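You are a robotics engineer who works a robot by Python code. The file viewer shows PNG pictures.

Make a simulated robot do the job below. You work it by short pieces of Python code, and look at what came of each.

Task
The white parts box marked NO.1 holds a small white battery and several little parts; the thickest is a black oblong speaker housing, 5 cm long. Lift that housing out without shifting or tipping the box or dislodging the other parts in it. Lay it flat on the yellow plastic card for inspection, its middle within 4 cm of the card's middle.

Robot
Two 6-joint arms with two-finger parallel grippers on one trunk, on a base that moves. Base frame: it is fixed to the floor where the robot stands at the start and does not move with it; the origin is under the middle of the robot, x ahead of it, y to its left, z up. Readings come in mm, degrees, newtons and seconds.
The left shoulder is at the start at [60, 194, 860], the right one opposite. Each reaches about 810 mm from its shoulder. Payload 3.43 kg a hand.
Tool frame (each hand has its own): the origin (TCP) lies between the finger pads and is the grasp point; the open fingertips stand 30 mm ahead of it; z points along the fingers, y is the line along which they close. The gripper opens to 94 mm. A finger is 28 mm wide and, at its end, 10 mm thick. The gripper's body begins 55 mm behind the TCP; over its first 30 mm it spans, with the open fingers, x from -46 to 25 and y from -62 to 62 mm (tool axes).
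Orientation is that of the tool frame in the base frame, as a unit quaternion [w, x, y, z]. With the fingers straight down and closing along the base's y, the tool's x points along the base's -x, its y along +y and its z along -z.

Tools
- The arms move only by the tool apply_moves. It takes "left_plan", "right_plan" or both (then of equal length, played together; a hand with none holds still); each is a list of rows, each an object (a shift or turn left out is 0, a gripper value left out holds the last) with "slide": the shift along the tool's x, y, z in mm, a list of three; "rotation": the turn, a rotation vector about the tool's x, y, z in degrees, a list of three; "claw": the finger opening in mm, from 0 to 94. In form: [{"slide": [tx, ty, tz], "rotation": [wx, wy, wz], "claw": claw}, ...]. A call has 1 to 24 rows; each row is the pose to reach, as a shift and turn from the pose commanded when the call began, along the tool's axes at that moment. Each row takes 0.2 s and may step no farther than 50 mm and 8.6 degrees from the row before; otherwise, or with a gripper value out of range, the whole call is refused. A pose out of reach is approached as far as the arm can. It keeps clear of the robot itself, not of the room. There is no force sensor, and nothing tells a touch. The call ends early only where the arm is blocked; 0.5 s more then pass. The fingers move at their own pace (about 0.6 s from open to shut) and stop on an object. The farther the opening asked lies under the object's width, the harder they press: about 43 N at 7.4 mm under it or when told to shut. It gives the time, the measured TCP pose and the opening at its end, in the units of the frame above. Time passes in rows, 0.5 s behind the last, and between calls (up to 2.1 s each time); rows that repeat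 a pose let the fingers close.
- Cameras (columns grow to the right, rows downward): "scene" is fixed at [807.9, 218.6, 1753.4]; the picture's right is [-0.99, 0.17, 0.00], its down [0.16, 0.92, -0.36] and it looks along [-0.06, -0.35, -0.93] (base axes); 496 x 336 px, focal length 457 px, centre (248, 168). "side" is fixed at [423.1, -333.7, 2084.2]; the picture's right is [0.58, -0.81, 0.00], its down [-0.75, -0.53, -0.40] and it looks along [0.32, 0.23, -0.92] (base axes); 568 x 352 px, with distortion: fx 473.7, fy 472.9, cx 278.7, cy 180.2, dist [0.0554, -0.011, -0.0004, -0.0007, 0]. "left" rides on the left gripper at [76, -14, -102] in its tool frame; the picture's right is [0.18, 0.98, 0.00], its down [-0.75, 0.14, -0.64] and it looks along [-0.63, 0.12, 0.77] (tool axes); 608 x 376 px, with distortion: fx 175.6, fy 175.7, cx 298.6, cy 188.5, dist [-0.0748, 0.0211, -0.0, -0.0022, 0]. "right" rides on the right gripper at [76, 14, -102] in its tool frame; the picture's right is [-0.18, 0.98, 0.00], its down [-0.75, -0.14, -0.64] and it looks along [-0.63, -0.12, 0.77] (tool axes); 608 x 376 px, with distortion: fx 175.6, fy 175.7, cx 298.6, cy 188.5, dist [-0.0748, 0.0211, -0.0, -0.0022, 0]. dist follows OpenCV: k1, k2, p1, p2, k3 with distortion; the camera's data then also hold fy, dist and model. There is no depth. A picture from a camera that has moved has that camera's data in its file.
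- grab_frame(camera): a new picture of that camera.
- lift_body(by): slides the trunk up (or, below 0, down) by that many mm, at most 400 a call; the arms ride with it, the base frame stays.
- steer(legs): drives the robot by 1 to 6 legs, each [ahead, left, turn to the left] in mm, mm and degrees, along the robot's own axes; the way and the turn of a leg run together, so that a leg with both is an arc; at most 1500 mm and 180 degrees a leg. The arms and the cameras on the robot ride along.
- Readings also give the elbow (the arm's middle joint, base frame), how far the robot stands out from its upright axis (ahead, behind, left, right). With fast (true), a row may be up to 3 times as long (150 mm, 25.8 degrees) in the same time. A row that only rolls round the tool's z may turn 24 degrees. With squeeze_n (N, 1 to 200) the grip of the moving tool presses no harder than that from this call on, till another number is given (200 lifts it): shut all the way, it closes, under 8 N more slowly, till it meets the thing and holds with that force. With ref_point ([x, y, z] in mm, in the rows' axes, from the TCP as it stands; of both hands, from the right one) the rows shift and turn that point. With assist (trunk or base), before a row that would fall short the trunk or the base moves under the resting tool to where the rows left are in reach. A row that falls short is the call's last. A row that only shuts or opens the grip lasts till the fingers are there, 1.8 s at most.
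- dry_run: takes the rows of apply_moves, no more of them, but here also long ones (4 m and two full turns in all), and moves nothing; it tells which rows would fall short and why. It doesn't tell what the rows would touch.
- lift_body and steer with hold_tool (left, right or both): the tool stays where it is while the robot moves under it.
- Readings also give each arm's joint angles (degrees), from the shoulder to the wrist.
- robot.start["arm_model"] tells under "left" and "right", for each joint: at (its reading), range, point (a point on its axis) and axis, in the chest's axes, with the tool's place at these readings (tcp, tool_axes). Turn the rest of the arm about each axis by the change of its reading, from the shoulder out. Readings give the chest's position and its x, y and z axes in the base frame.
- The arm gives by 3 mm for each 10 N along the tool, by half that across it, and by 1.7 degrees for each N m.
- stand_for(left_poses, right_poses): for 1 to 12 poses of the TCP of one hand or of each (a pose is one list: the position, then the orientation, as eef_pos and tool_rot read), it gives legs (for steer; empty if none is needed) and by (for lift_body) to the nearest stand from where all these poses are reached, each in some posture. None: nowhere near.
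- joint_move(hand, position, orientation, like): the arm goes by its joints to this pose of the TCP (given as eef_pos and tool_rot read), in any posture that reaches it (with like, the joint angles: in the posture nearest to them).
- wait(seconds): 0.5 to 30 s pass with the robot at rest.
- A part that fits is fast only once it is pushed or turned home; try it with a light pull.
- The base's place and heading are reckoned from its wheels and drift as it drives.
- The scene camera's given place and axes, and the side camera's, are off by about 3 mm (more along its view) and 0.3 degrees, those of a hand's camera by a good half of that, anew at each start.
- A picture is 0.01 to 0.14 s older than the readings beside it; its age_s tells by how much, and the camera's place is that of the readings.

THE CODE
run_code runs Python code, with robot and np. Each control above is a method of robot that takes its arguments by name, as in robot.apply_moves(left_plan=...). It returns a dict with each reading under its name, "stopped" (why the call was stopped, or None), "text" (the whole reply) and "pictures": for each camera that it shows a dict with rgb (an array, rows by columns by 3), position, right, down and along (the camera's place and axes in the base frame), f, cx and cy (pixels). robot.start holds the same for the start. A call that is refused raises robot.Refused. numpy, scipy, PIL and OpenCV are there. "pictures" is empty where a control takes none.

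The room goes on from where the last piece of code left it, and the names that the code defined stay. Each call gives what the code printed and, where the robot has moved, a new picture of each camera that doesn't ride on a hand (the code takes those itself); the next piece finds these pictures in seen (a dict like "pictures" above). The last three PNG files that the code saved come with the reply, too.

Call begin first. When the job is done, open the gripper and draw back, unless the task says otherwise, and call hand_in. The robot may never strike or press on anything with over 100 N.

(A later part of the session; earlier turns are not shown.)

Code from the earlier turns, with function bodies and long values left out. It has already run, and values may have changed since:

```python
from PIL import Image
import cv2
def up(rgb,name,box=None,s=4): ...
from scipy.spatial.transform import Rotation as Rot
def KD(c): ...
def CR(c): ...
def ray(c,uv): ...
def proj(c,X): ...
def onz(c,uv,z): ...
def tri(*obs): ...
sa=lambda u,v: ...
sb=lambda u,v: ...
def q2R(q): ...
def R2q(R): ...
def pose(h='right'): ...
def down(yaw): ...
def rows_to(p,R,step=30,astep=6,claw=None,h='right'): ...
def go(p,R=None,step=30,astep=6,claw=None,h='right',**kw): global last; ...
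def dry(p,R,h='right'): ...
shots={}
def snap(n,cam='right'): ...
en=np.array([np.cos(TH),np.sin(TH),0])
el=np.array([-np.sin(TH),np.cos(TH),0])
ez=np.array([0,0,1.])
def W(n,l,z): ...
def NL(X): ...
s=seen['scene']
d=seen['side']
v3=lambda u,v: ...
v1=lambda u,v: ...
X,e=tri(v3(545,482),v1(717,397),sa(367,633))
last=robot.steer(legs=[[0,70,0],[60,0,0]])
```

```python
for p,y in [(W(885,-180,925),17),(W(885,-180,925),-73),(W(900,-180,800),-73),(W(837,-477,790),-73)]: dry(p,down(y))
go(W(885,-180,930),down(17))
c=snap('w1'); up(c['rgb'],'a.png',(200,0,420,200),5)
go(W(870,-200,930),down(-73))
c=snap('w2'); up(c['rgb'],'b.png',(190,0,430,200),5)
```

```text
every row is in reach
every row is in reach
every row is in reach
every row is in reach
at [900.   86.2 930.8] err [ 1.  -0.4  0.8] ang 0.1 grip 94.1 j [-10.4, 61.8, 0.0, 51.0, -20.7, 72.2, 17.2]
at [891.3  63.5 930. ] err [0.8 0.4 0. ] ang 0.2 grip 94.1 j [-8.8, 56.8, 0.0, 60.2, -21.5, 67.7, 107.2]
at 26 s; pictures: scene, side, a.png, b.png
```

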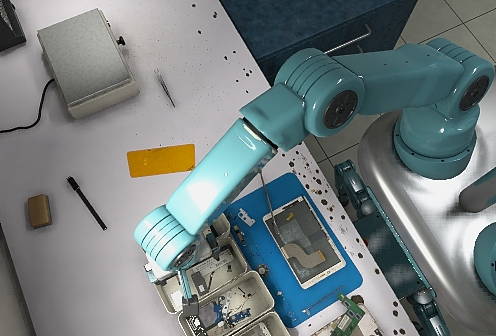

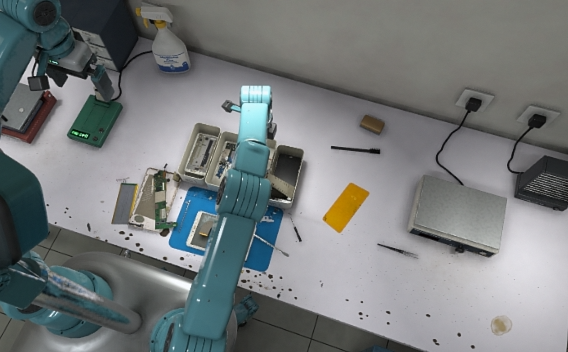

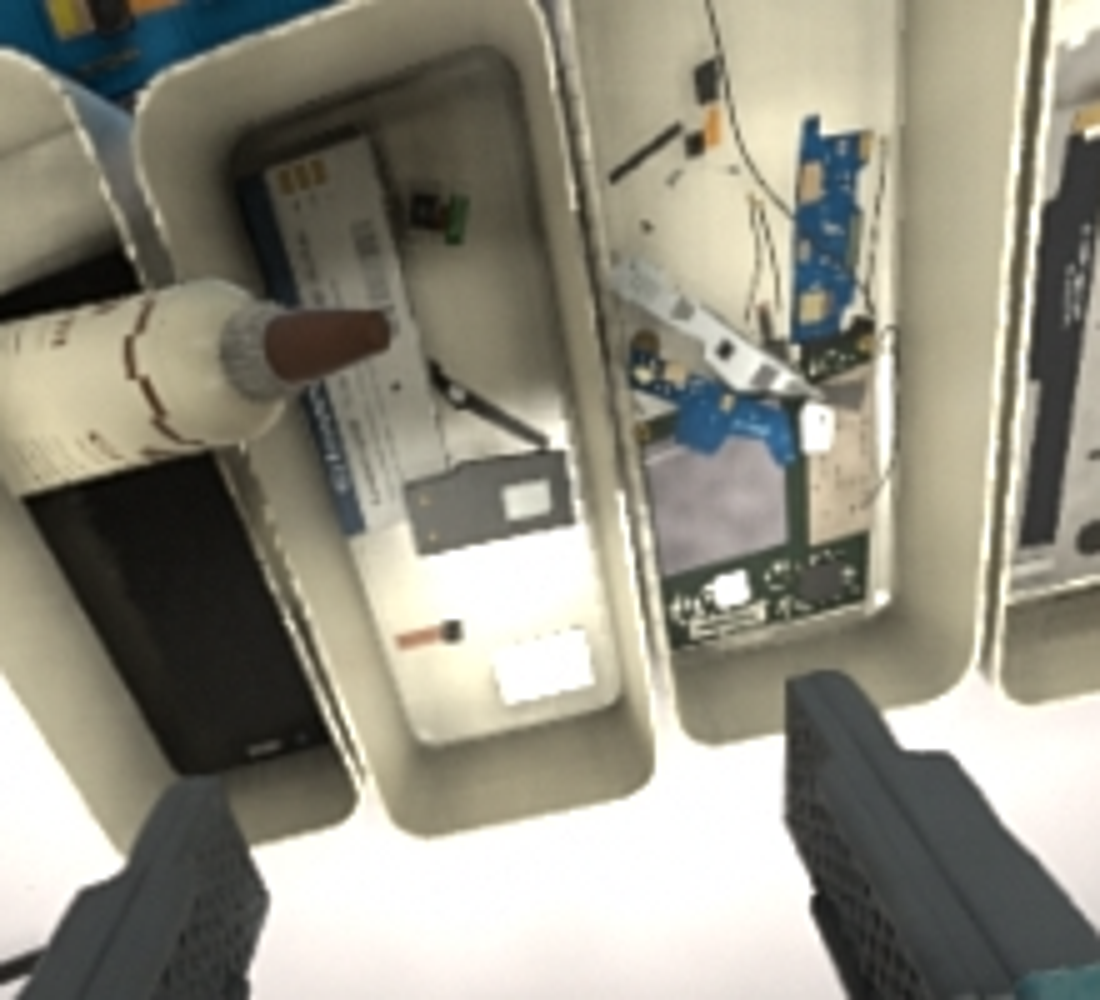

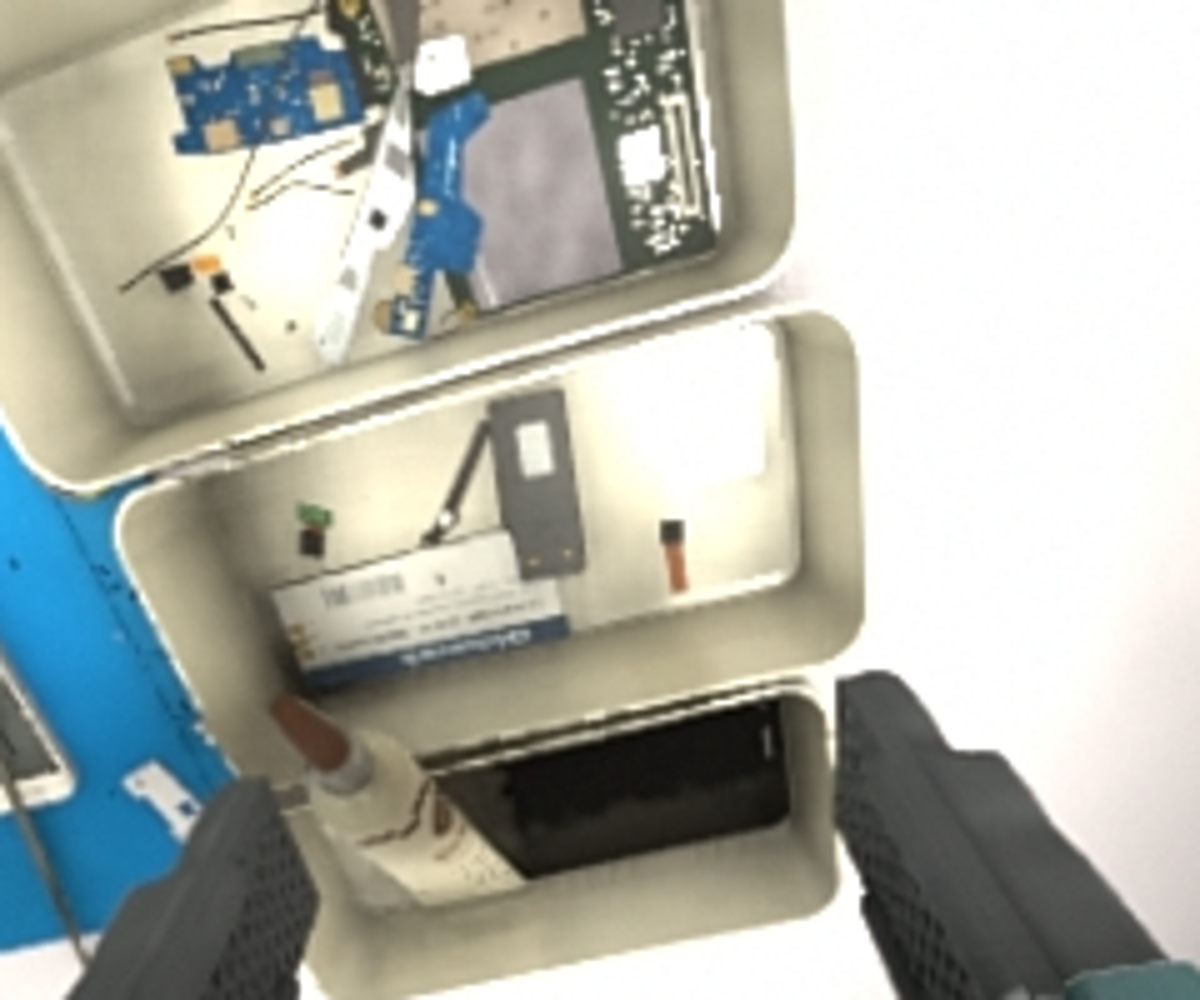

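```python
w1=lambda u,v:(shots['w1'],(200+u/5-.5,v/5-.5))
w2=lambda u,v:(shots['w2'],(190+u/5-.5,v/5-.5))
def T(n,*o):
    X,e=tri(*o); print(n,NL(X),e); return X
T('tip',w1(388,328),w2(277,700))
T('capbase',w1(272,348),w2(335,752))
T('window',w1(527,499),w2(535,448))
T('h near right',w1(405,484),w2(523,579))
T('h far right',w1(419,555),w2(584,571))
T('h far left',w1(575,523),w2(563,389))
T('h near left',w1(565,450),w2(489,402))
T('strip dot',w1(456,394),w2(447,520))
T('flexchip',w1(452,631),w2(671,532))
T('cam',w1(426,210),w2(312,543))
T('bat far right',w1(345,536),w2(570,635))
T('bat near left',w1(368,137),w2(272,590))
go(W(880,-260,915),down(-73))
c=snap('w3'); up(c['rgb'],'a.png',(190,0,430,200),5)
go(W(900,-150,915),down(-73))
c=snap('w4'); up(c['rgb'],'b.png',(160,30,400,230),5)
```

```text
tip [ 817.6 -187.3  867.8] [1. 1.]
capbase [ 817.4 -211.1  845.4] [0.8 0.8]
window [ 872.1 -171.1  755.7] [1.3 1.3]
h near right [ 861.4 -205.4  758.1] [1.8 1.8]
h far right [ 880.2 -205.3  762.4] [1.5 1.5]
h far left [ 882.3 -158.3  752.1] [1.5 1.5]
h near left [ 861.6 -158.   751.9] [1.1 1.1]
strip dot [ 842.1 -186.2  751.9] [1.4 1.4]
flexchip [ 907.9 -201.6  752.4] [1.3 1.3]
cam [ 800.2 -184.7  752.6] [1.3 1.3]
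bat far right [ 872.6 -226.9  754.3] [1.4 1.4]
bat near left [ 784.  -195.   755.6] [1.4 1.4]
at [917.6   7.9 915.2] err [ 0.  -0.7  0.2] ang 0.6 grip 94.1 j [-2.3, 56.8, 0.0, 58.9, -22.0, 66.4, 100.6]
at [901.5 118.7 913.6] err [-3.  -1.  -1.4] ang 0.3 grip 94.1 j [-12.4, 69.3, 0.0, 40.6, -20.1, 75.5, 108.2]
at 28 s; pictures: scene, side, a.png, b.png
```

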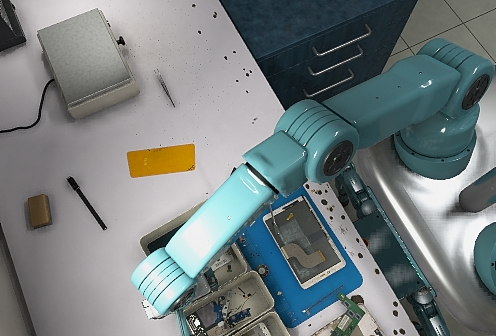

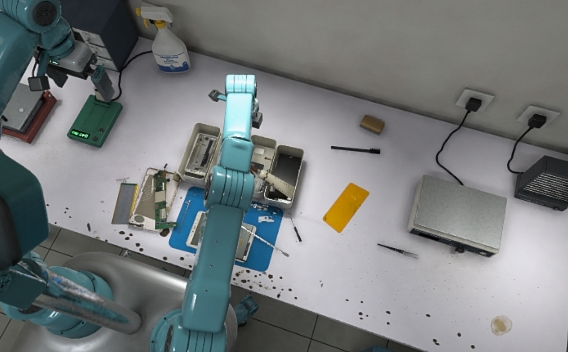

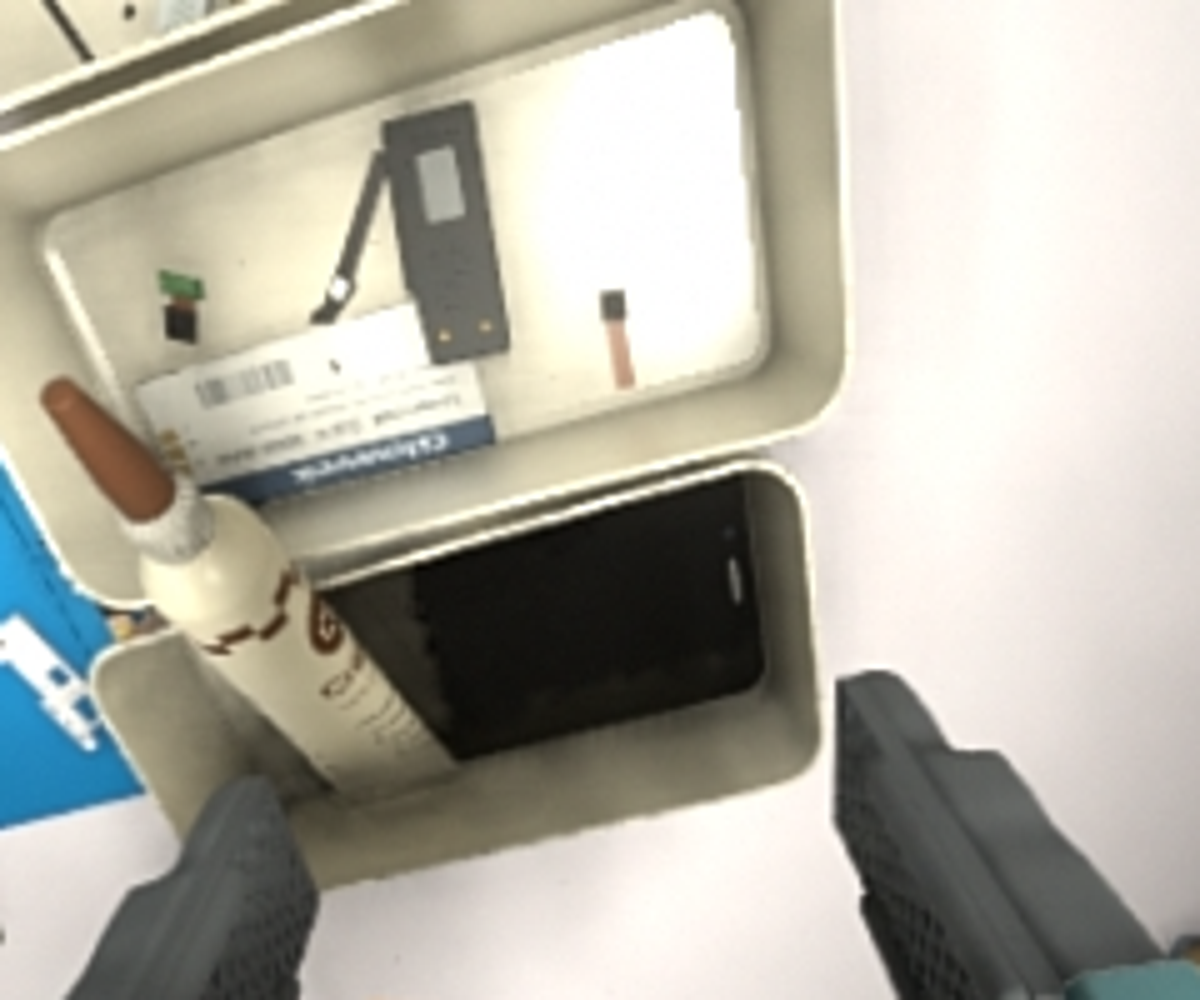

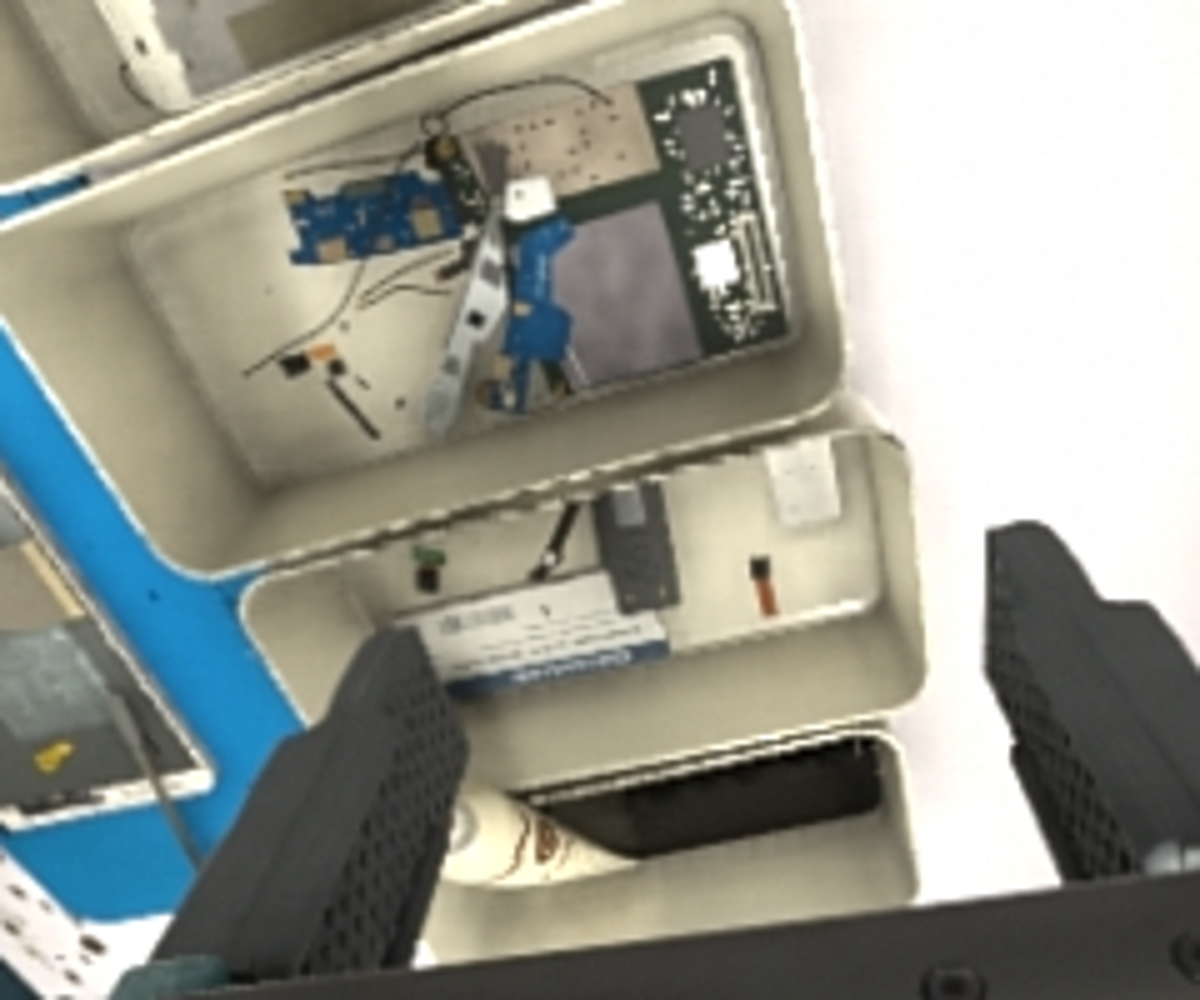

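```python
w3=lambda u,v:(shots['w3'],(190+u/5-.5,v/5-.5))
w4=lambda u,v:(shots['w4'],(160+u/5-.5,30+v/5-.5))
T('tip',w1(388,328),w2(277,700),w3(55,390))
T('capbase',w1(272,348),w2(335,752),w3(152,505))
T('window',w1(527,499),w2(535,448),w3(440,184))
T('h near right',w1(405,484),w2(523,579),w3(432,365),w4(622,614))
T('h far right',w1(419,555),w2(584,571),w3(511,351),w4(680,606))
T('gold1',w1(424,501),w2(533,561),w3(444,336))
T('gold2',w1(431,536),w2(569,553),w3(486,327))
T('h far left',w1(575,523),w2(563,389),w3(472,100))
T('h near left',w1(565,450),w2(489,402),w3(383,123))
T('strip dot',w1(456,394),w2(447,520),w3(339,289),w4(551,558))
T('flexchip',w1(452,631),w2(671,532),w3(613,305),w4(759,567))
T('cam',w1(426,210),w2(312,543),w3(181,324),w4(427,579))
T('bat far right',w1(345,536),w2(570,635),w3(496,443),w4(669,657))
T('bat near left',w1(368,137),w2(272,590),w3(137,384))
T('bat dot',w1(396,386),w2(440,579),w3(336,366),w4(545,610))
# own-camera outline in tool frame
def toolcam():
    c=dict(shots['w4']); p,R=pose(); Ri=R.inv()
    c['position']=Ri.apply(c['position']-p)
    for k in ['right','down','along']: c[k]=Ri.apply(c[k])
    return c
TC=toolcam(); print(TC['position'])
def onx(uv,x):
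    o,d=ray(TC,uv); return o+d*(x-o[0])/d[0]
for uv in [(390,630),(1010,580),(440,530),(950,465),(405,550),(1015,480),(275,860),(1170,860),(545,358),(830,310),(895,348)]:
    print(uv,[onx((uv[0]/2.3,uv[1]/2.3),x) for x in (14,25)])
```

```text
tip [ 817.3 -188.4  865.7] [1.7 0.6 1.1]
capbase [ 817.4 -210.3  847.7] [0.6 1.2 0.7]
window [ 872.  -171.1  756.1] [1.2 1.3 0.1]
h near right [ 861.4 -205.5  760.7] [2.4 1.3 0.4 1. ]
h far right [ 880.7 -206.   761.7] [2.1 0.8 0.8 0.7]
gold1 [ 865.9 -200.3  761.3] [1.2 1.2 0.1]
gold2 [ 876.5 -200.7  758.6] [1.1 1.4 0.3]
h far left [ 882.3 -158.1  752.7] [1.4 1.6 0.3]
h near left [ 861.6 -158.   752.2] [1.1 1.1 0.1]
strip dot [ 842.2 -186.2  752.6] [1.6 1.3 0.2 0.4]
flexchip [ 907.8 -201.7  753.3] [1.6 1.1 0.2 0.4]
cam [ 800.3 -185.   752.8] [1.7 1.  0.4 0.3]
bat far right [ 872.6 -226.7  756.6] [1.9 0.9 0.3 0.8]
bat near left [ 783.8 -195.3  753.9] [1.6 1.3 0.3]
bat dot [ 836.6 -201.6  757.3] [1.5 1.1 0.4 0.3]
[  74.4   14.4 -103.9]
(390, 630) [array([ 14. , -51.1, -73.4]), array([ 25. , -39.2, -79. ])]
(1010, 580) [array([ 14. ,  51.4, -74.7]), array([ 25. ,  44.6, -80. ])]
(440, 530) [array([ 14. , -52.1, -51.3]), array([ 25. , -40. , -60.9])]
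(950, 465) [array([ 14. ,  53.8, -51. ]), array([ 25. ,  46.6, -60.7])]
(405, 550) [array([ 14. , -58.4, -55.8]), array([ 25. , -45.2, -64.5])]
(1015, 480) [array([ 14. ,  62.7, -56.6]), array([ 25. ,  53.9, -65.2])]
(275, 860) [array([  14. ,  -48.8, -101.5]), array([  25. ,  -37.3, -101.9])]
(1170, 860) [array([  14. ,   48.7, -102. ]), array([  25. ,   42.4, -102.3])]
(545, 358) [array([ 14. , -48.4,  22.9]), array([ 25. , -37. ,  -0.2])]
(830, 310) [array([14., 51., 22.]), array([25. , 44.3, -0.9])]
(895, 348) [array([14. , 60.5, -7.2]), array([ 25. ,  52.1, -24.8])]
at 28 s; pictures: none, as the robot has not moved
```

```python
def settle():
    global last
    last=robot.wait(seconds=0.6)
def shot(n):
    settle(); c=snap(n); c['tcp'],c['R']=pose(); c['grip']=last['right_grip_width']; return c
go(W(875,-180,935),down(17))
shot('x0')
go(W(880,-160,935),down(107))
c=shot('x1'); up(c['rgb'],'a.png',(190,0,430,200),5)
go(W(885,-110,900),down(107))
c=shot('x2'); up(c['rgb'],'b.png',(190,0,430,200),5)
def ortho(c,z,n0=780,n1=950,l0=-245,l1=-125,s=6):
    ls=np.arange(l1,l0,-1/s); ns=np.arange(n1,n0,-1/s)
    L,N=np.meshgrid(ls,ns); X=N[...,None]*en+L[...,None]*el+ez*z
    Y=(X-c['position'])@CR(c); x=Y[...,0]/Y[...,2]; y=Y[...,1]/Y[...,2]
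    K,D=KD(c); r2=x*x+y*y; k=1+D[0]*r2+D[1]*r2**2
    xd=x*k+2*D[2]*x*y+D[3]*(r2+2*x*x); yd=y*k+D[2]*(r2+2*y*y)+2*D[3]*x*y
    return cv2.remap(np.asarray(c['rgb']).astype(np.uint8),(K[0,0]*xd+K[0,2]-.5).astype(np.float32),(K[1,1]*yd+K[1,2]-.5).astype(np.float32),cv2.INTER_CUBIC)
def grid(im,n0=780,n1=950,l0=-245,l1=-125,s=6,d=10):
    im=im.copy()
    for n in range(int(np.ceil(n0/d)*d),int(n1)+1,d):
        y=int((n1-n)*s); cv2.line(im,(0,y),(12,y),(255,0,0),1); cv2.putText(im,str(n),(14,y+4),0,0.4,(255,0,0),1)
        for l_ in range(int(np.ceil(l0/d)*d),int(l1)+1,d): cv2.circle(im,(int((l1-l_)*s),y),1,(255,0,0),-1)
    for l_ in range(int(np.ceil(l0/d)*d),int(l1)+1,d):
        cv2.putText(im,str(l_),(int((l1-l_)*s)-16,12),0,0.35,(255,0,0),1)
    return im
Image.fromarray(np.hstack([grid(ortho(shots[k],756,s=4),s=4) for k in ['w3','x1','x2']])).save('c.png')
```

```text
at [891.2  84.1 935.7] err [1.8 0.4 0.7] ang 0.1 grip 94.1 j [-10.8, 59.4, 0.0, 55.3, -21.1, 70.5, 18.2]
at [889.6 104.4 935.1] err [1.3 0.1 0.1] ang 0.0 grip 94.1 j [-12.5, 61.9, 0.0, 51.6, -20.5, 72.3, -70.8]
at [877.3 154.6 899.5] err [-1.2  1.  -0.5] ang 0.1 grip 94.1 j [-15.9, 69.9, 0.0, 45.2, -20.3, 71.7, -66.9]
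at 38 s; pictures: scene, side, a.png, b.png, c.png
```

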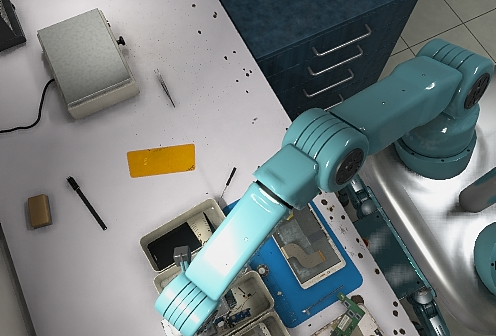

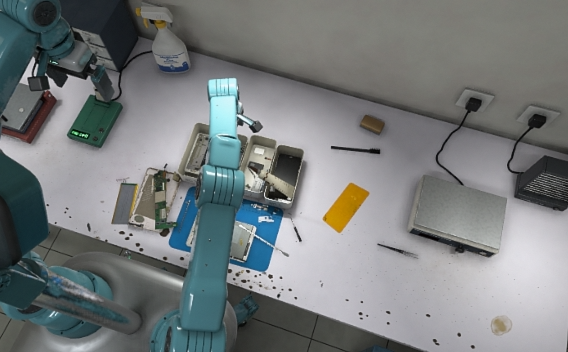

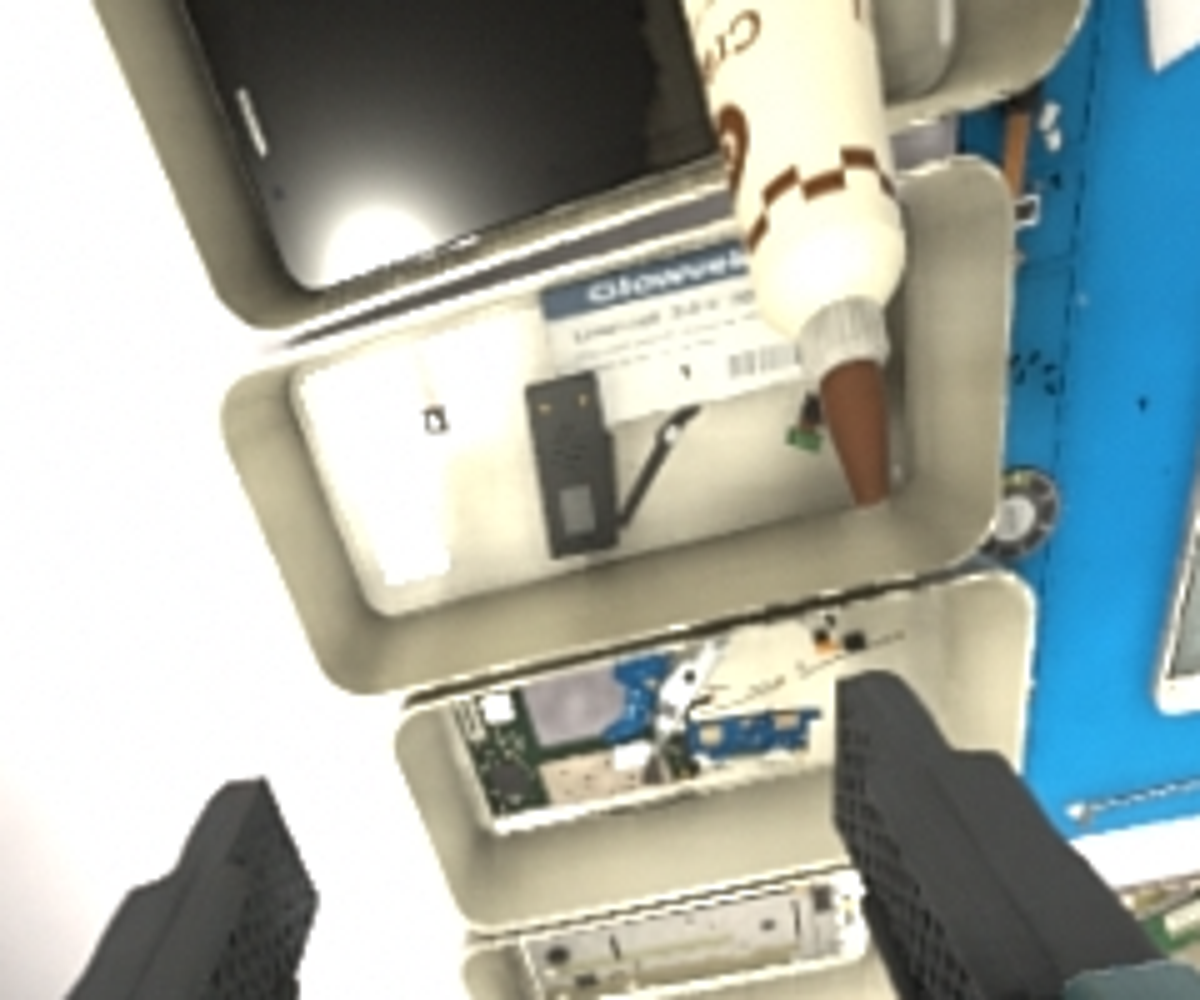

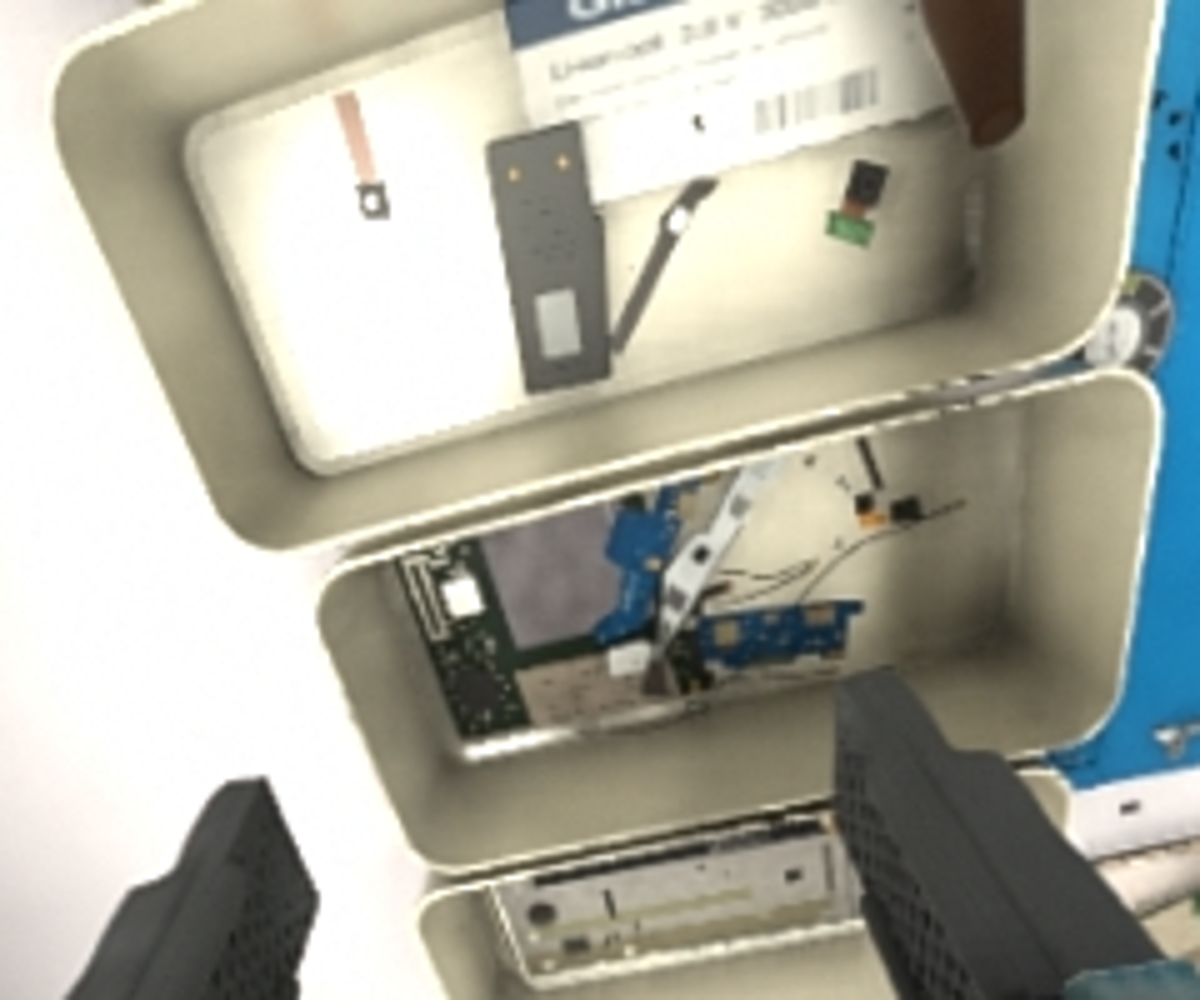

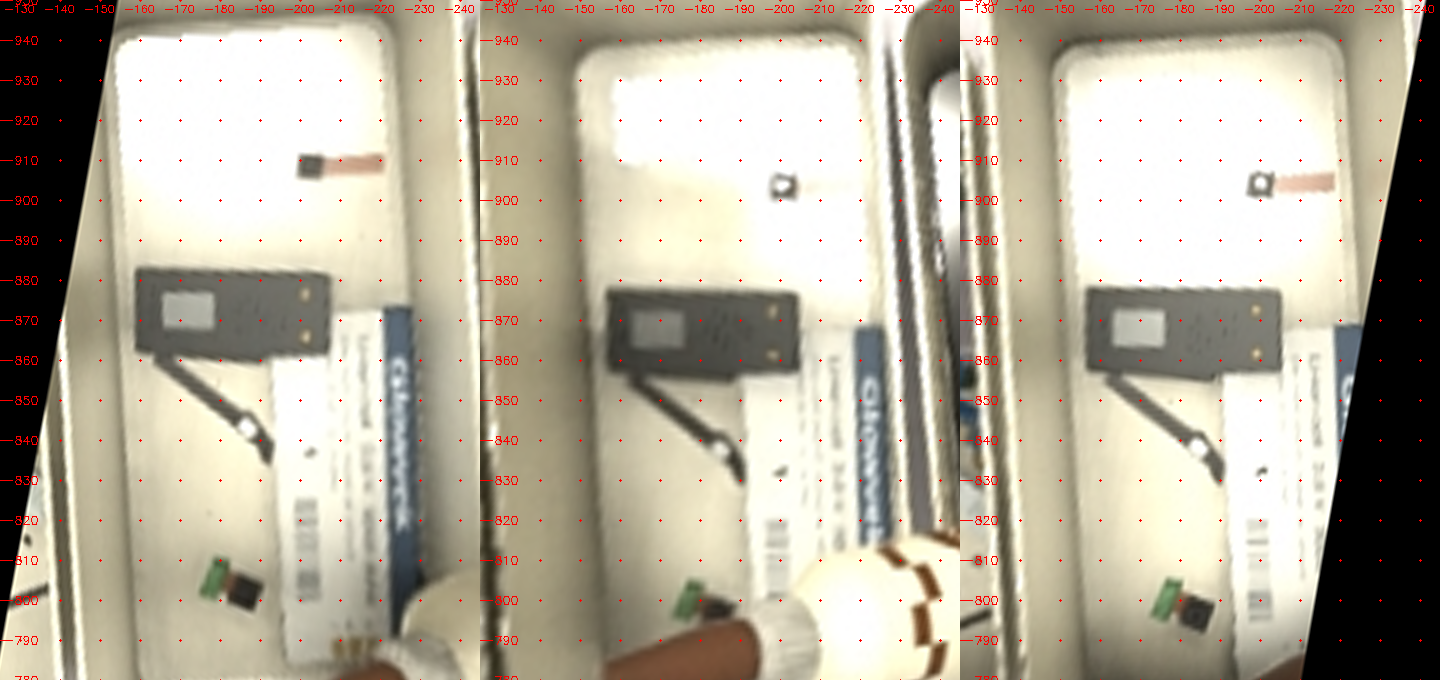

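```python
def claw(w,n=3,**kw):
    global last
    last=robot.apply_moves(right_plan=[{'claw':w}]*n,**kw); print('grip',last['right_grip_width'],last['stopped'])
go(W(890,-125,900),down(107))
ims=[]
for w in [94,60,30,0]:
    claw(w); c=shot('g%d'%w); 
    ims.append(np.array(Image.fromarray(c['rgb']).crop((215,120,405,200)).resize((1330,560),Image.BICUBIC)))
Image.fromarray(np.vstack(ims[:2])).save('a.png'); Image.fromarray(np.vstack(ims[2:])).save('b.png')
claw(30)
up(shots['x0']['rgb'],'c.png',(200,0,420,200),5)
```

```text
at [887.8 140.2 898.5] err [ 0.1 -0.5 -1.5] ang 0.5 grip 94.1 j [-14.4, 70.6, 0.0, 42.7, -20.5, 73.3, -69.4]
grip 94.1 None
grip 59.8 None
grip 30.1 None
grip 0.0 None
grip 29.8 None
at 46 s; pictures: scene, side, a.png, b.png, c.png
```

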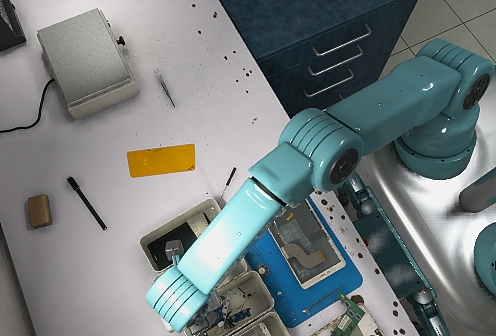

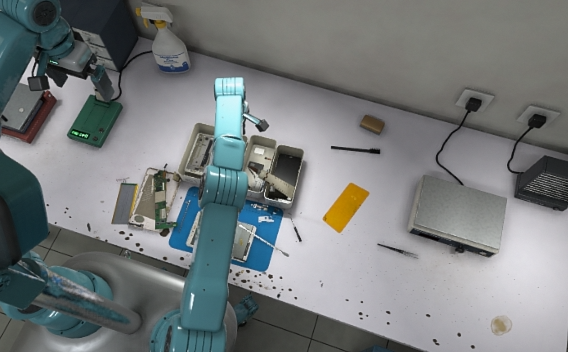

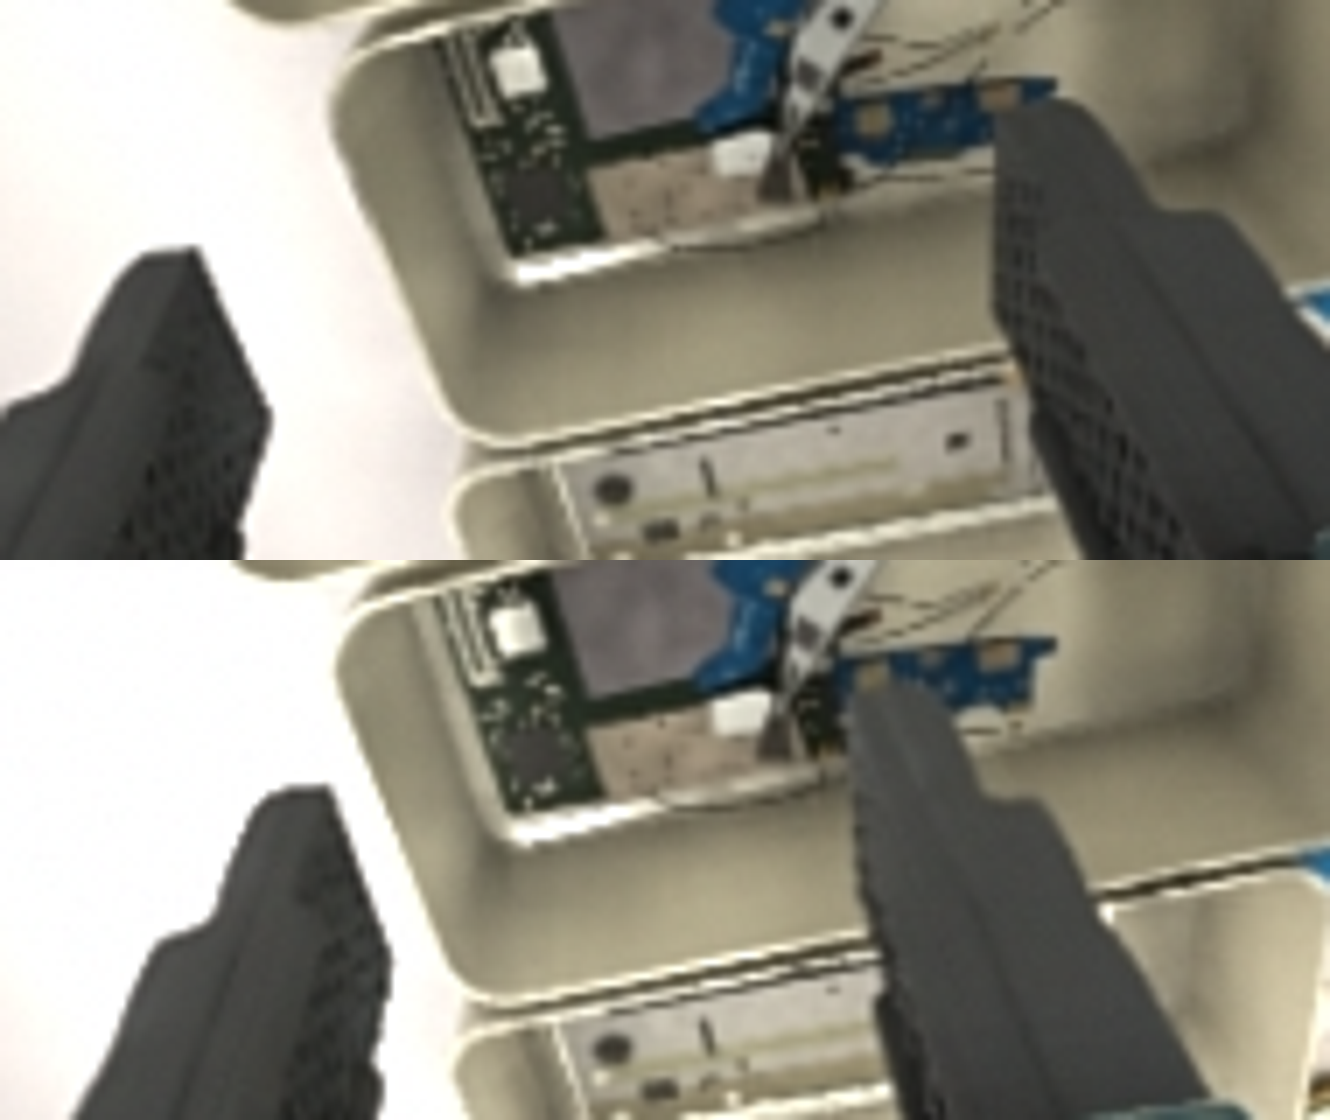

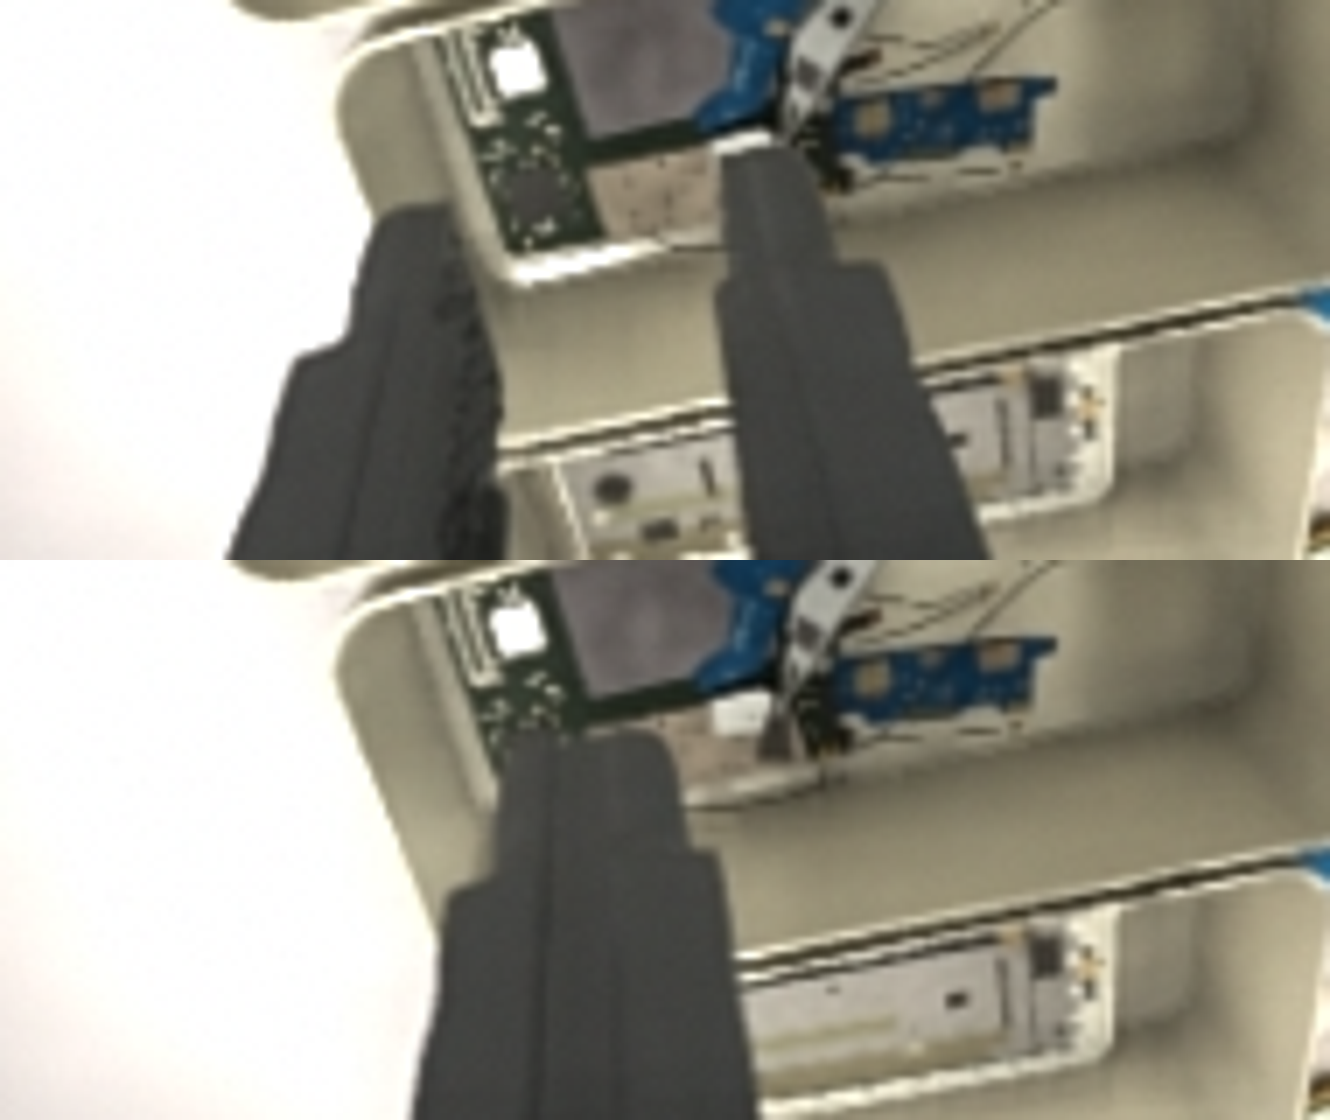

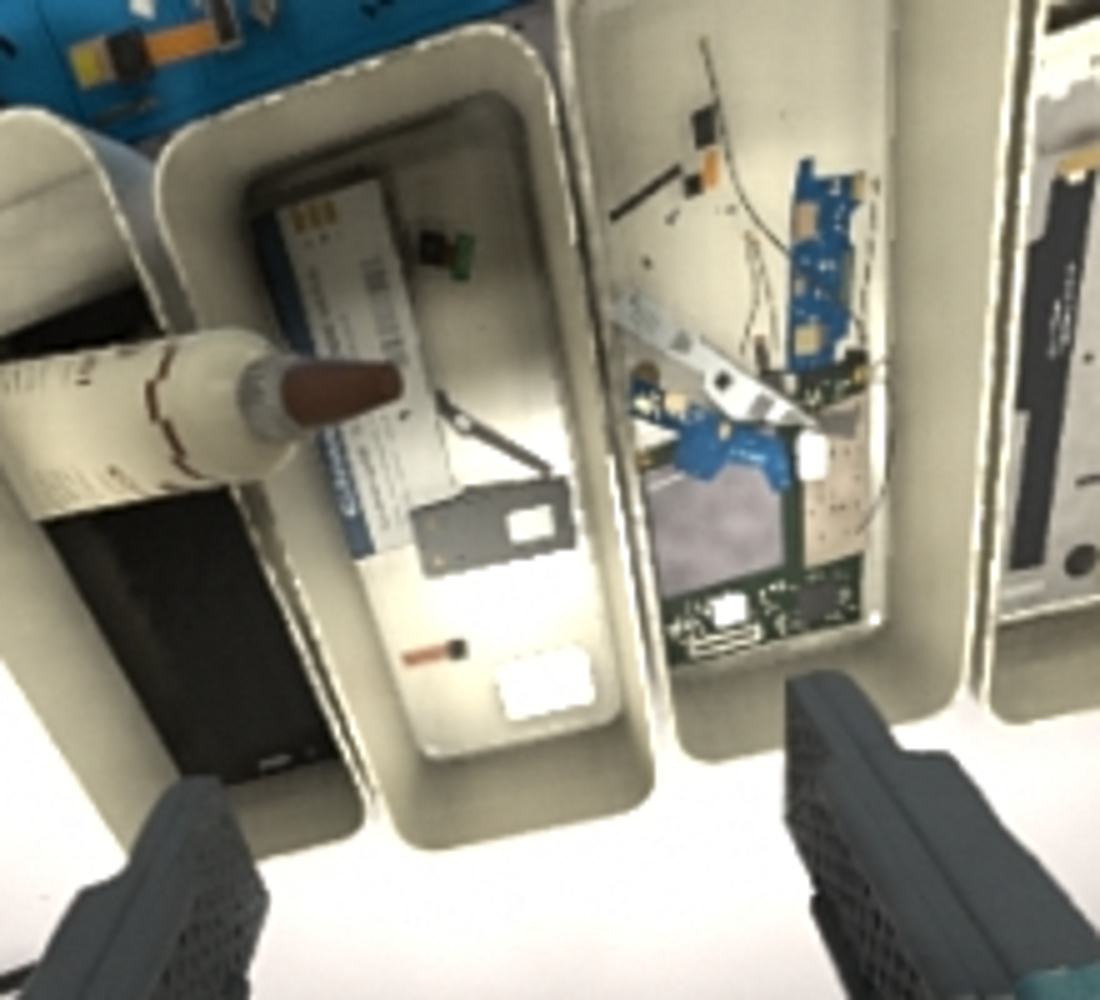

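```python
from scipy.optimize import least_squares
off={'w1':(200,0),'w2':(190,0),'w3':(190,0),'w4':(160,30),'x0':(200,0),'x1':(190,0),'x2':(190,0)}
OB={
'tip':dict(w1=(380,328),w2=(282,705),w3=(58,395),x0=(393,380),x1=(872,495),x2=(997,122)),
'window':dict(w1=(527,499),w2=(535,448),w3=(440,184),x0=(531,523),x1=(577,511),x2=(558,324)),
'gold1':dict(w1=(424,501),w2=(533,561),w3=(444,336),x0=(433,523),x1=(583,401),x2=(563,162)),
'gold2':dict(w1=(431,536),w2=(569,553),w3=(486,327),x0=(440,558),x1=(545,408),x2=(514,175)),
'hfr':dict(w1=(419,555),w2=(584,571),w3=(511,351),x0=(428,578),x1=(527,385),x2=(487,144)),
'hnr':dict(w1=(405,484),w2=(523,579),w3=(432,365),x0=(412,510),x1=(594,371),x2=(579,122)),
'hfl':dict(w1=(575,523),w2=(563,389),w3=(472,100),x0=(576,546),x1=(552,559),x2=(527,393)),
'hnl':dict(w1=(565,450),w2=(489,402),w3=(383,123),x0=(567,476),x1=(617,546),x2=(610,376)),
'stripdot':dict(w1=(456,394),w2=(447,520),w3=(339,289),w4=(551,558),x0=(463,424),x1=(671,434),x2=(678,221)),
'stripend':dict(w2=(486,425),w3=(379,153),x1=(621,524),x2=(616,351),x0=(546,470),w1=(543,443)),
'flexchip':dict(w1=(452,631),w2=(671,532),w3=(613,305),w4=(759,567),x0=(457,650),x1=(435,420),x2=(372,201)),
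'flexend':dict(w1=(396,642),w2=(680,591),w3=(625,388),w4=(769,614),x0=(403,660),x2=(344,93)),
'cam':dict(w1=(426,210),w2=(312,543),w3=(181,324),w4=(427,579),x0=(434,247),x2=(867,184)),
'green':dict(w1=(456,219),w2=(315,516),w3=(181,285),w4=(428,556),x0=(463,255),x1=(803,438),x2=(850,229)),
'batdot':dict(w1=(396,386),w2=(440,579),w3=(336,366),w4=(545,610),x0=(404,414),x1=(686,372),x2=(698,122)),
'b2chip':dict(w1=(725,349),w2=(377,218),w4=(476,318),x0=(723,382),x1=(689,677),x2=(701,554)),
'b2blk':dict(w1=(696,143),w2=(221,283),w4=(336,367),x0=(693,184),x2=(864,502)),
}
FO=[(-47,(199,246)),(47,(997,109)),(-29.9,(331,226)),(29.9,(849,130)),(-15,(450,203)),(15,(722,155))]
g=shots['g94']; print(g['R'].inv().apply(g['position']-g['tcp']), g['R'].inv().as_matrix()@CR(g))
TC=dict(g); TC['position']=g['R'].inv().apply(g['position']-g['tcp'])
for k in ['right','down','along']: TC[k]=g['R'].inv().apply(g[k])
def fix(c,m,e=None):
    c=dict(c); R=CR(c); c['position']=c['position']+R@m[:3]; R=R@Rot.from_rotvec(m[3:6],degrees=True).as_matrix()
    if e is not None:
        c['position']=c['position']+e[:3]; R=Rot.from_rotvec(e[3:],degrees=True).as_matrix()@R
    c['right'],c['down'],c['along']=R.T; return c
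names=list(OB); views=list(off)
px=lambda v,uv:np.array(off[v])+np.array(uv)/5
X0=np.array([tri(*[(shots[v],px(v,uv)) for v,uv in OB[n].items()])[0] for n in names])
def res(x):
    m=x[:6]; ft=x[6:8]; E=x[8:8+6*len(views)].reshape(-1,6); X=x[8+6*len(views):].reshape(-1,3)
    cs={v:fix(shots[v],m,E[i]) for i,v in enumerate(views)}
    r=[m/np.array([2,2,2,.3,.3,.3]),(E/np.array([.4,.4,.4,.08,.08,.08])).ravel(),[(ft[1]-30)/1.]]
    for n,Xn in zip(names,X):
        for v,uv in OB[n].items(): r.append((proj(cs[v],Xn)[0]-px(v,uv))/(0.8 if n in('tip','hfr','hnr','hfl','hnl') else .3))
    t=fix(TC,m)
    for y,uv in FO: r.append((proj(t,[ft[0],y,ft[1]])[0]-np.array([215,120])-np.array(uv)/7)/.4)
    return np.concatenate(r)
sol=least_squares(res,np.r_[np.zeros(6),11,30,np.zeros(6*len(views)),X0.ravel()])
x=sol.x; M=x[:6]; print('mount',np.round(M,2).tolist(),'tool shift',CR(TC)@M[:3],'ft',x[6:8],'rms',np.sqrt(np.mean(sol.fun**2)))
sd=np.sqrt(np.diag(np.linalg.inv(sol.jac.T@sol.jac)))
XX=dict(zip(names,x[8+6*len(views):].reshape(-1,3)))
for n,s_ in zip(names,sd[8+6*len(views):].reshape(-1,3)): print(n,NL(XX[n]),s_)
print(sol.fun[-12:])
```

```text
[  76.9   13.4 -102.2] [[-0.2 -0.8 -0.6]
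 [ 1.  -0.1 -0.1]
 [-0.  -0.6  0.8]]
mount [-1.54, -2.25, 1.33, -0.07, -0.25, 0.01] tool shift [ 1.1 -1.4  2.5] ft [16.3 29.4] rms 0.5873368631344695
tip [ 816.2 -189.3  863.9] [0.5 0.4 1.6]
window [ 870.6 -170.9  757.8] [0.3 0.3 2. ]
gold1 [ 864.4 -199.7  762.3] [0.3 0.3 2. ]
gold2 [ 874.8 -199.8  760.9] [0.3 0.3 2. ]
hfr [ 879.2 -205.6  760.7] [0.6 0.5 3.1]
hnr [ 859.9 -205.5  758.4] [0.5 0.5 3. ]
hfl [ 880.7 -158.   755. ] [0.5 0.5 3.1]
hnl [ 860.4 -157.9  754.4] [0.5 0.5 3. ]
stripdot [ 841.  -185.6  753.8] [0.3 0.3 2. ]
stripend [ 858.  -163.2  753.2] [0.3 0.3 2.1]
flexchip [ 906.3 -201.5  753.6] [0.4 0.3 2. ]
flexend [ 907.  -220.1  751.6] [0.5 0.4 2.1]
cam [ 799.2 -184.7  752.7] [0.5 0.4 2. ]
green [ 802.5 -177.4  752. ] [0.5 0.4 1.9]
batdot [ 835.4 -201.2  757.3] [0.3 0.4 1.9]
b2chip [ 842.8 -112.8  757.6] [0.4 0.4 1.9]
b2blk [ 798.3 -117.3  752.8] [0.6 0.4 1.9]
[-0.8  0.5  1.6 -0.2  0.9 -1.3 -0.5  1.3  2.5 -0.9 -2.4  0.3]
at 46 s; pictures: none, as the robot has not moved
```

```python
ks=['x0','x1','x2','g94','g60','g30','g0']
print([shots[k]['R'].inv().apply(shots[k]['position']-shots[k]['tcp']) for k in ks])
TC['position']=np.array([76,14,-102.])
Rm=Rot.from_matrix([shots[k]['R'].inv().as_matrix()@CR(shots[k]) for k in ks]).mean().as_matrix()
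TC['right'],TC['down'],TC['along']=Rm.T
def res2(x): return np.r_[res(x),(x[6]-14)/.7]
sol=least_squares(res2,x); x=sol.x; M=x[:6]; print('mount',np.round(M,2).tolist(),'tool shift',CR(TC)@M[:3],'ft',x[6:8],'rms',np.sqrt(np.mean(sol.fun**2)),sol.fun[-13:])
XX=dict(zip(names,x[8+6*len(views):].reshape(-1,3)))
for n in names: print(n,NL(XX[n]))
F={v:fix(shots[v],M,x[8+6*i:14+6*i]) for i,v in enumerate(views)}
Image.fromarray(np.hstack([grid(ortho(F[k],807,s=4),s=4) for k in ['w2','x1','x2']])).save('a.png')
b=dict(n0=830,n1=900,l0=-215,l1=-145,s=9)
Image.fromarray(np.hstack([grid(ortho(F[k],758,**b),**b) for k in ['w3','x2']])).save('b.png')
```

```text
[array([  75.1,   14.5, -103.1]), array([  76.5,   15.6, -102.7]), array([  77.4,   14.8, -102.5]), array([  76.9,   13.4, -102.2]), array([  77. ,   13.4, -102.2]), array([  77. ,   13.4, -102.3]), array([  77. ,   13.4, -102.2])]
mount [-2.1, -1.59, 1.4, -0.01, -0.2, 0.09] tool shift [ 0.7 -2.   2.1] ft [14.8 29.5] rms 0.5873152170773948 [-0.7  0.7  1.1 -0.1  0.9 -1.1 -0.9  1.4  2.4 -0.8 -2.7  0.3  1.2]
tip [ 816.5 -189.2  865. ]
window [ 870.6 -171.   759. ]
gold1 [ 864.4 -199.6  763.5]
gold2 [ 874.8 -199.7  762. ]
hfr [ 879.2 -205.6  761.9]
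hnr [ 859.9 -205.4  759.5]
hfl [ 880.7 -158.1  756.1]
hnl [ 860.4 -158.   755.5]
stripdot [ 841.1 -185.6  754.9]
stripend [ 858.  -163.3  754.3]
flexchip [ 906.2 -201.4  754.7]
flexend [ 906.9 -220.1  752.7]
cam [ 799.4 -184.7  753.8]
green [ 802.7 -177.4  753. ]
batdot [ 835.5 -201.1  758.4]
b2chip [ 842.9 -113.   758.8]
b2blk [ 798.6 -117.4  754. ]
at 46 s; pictures: a.png, b.png
```

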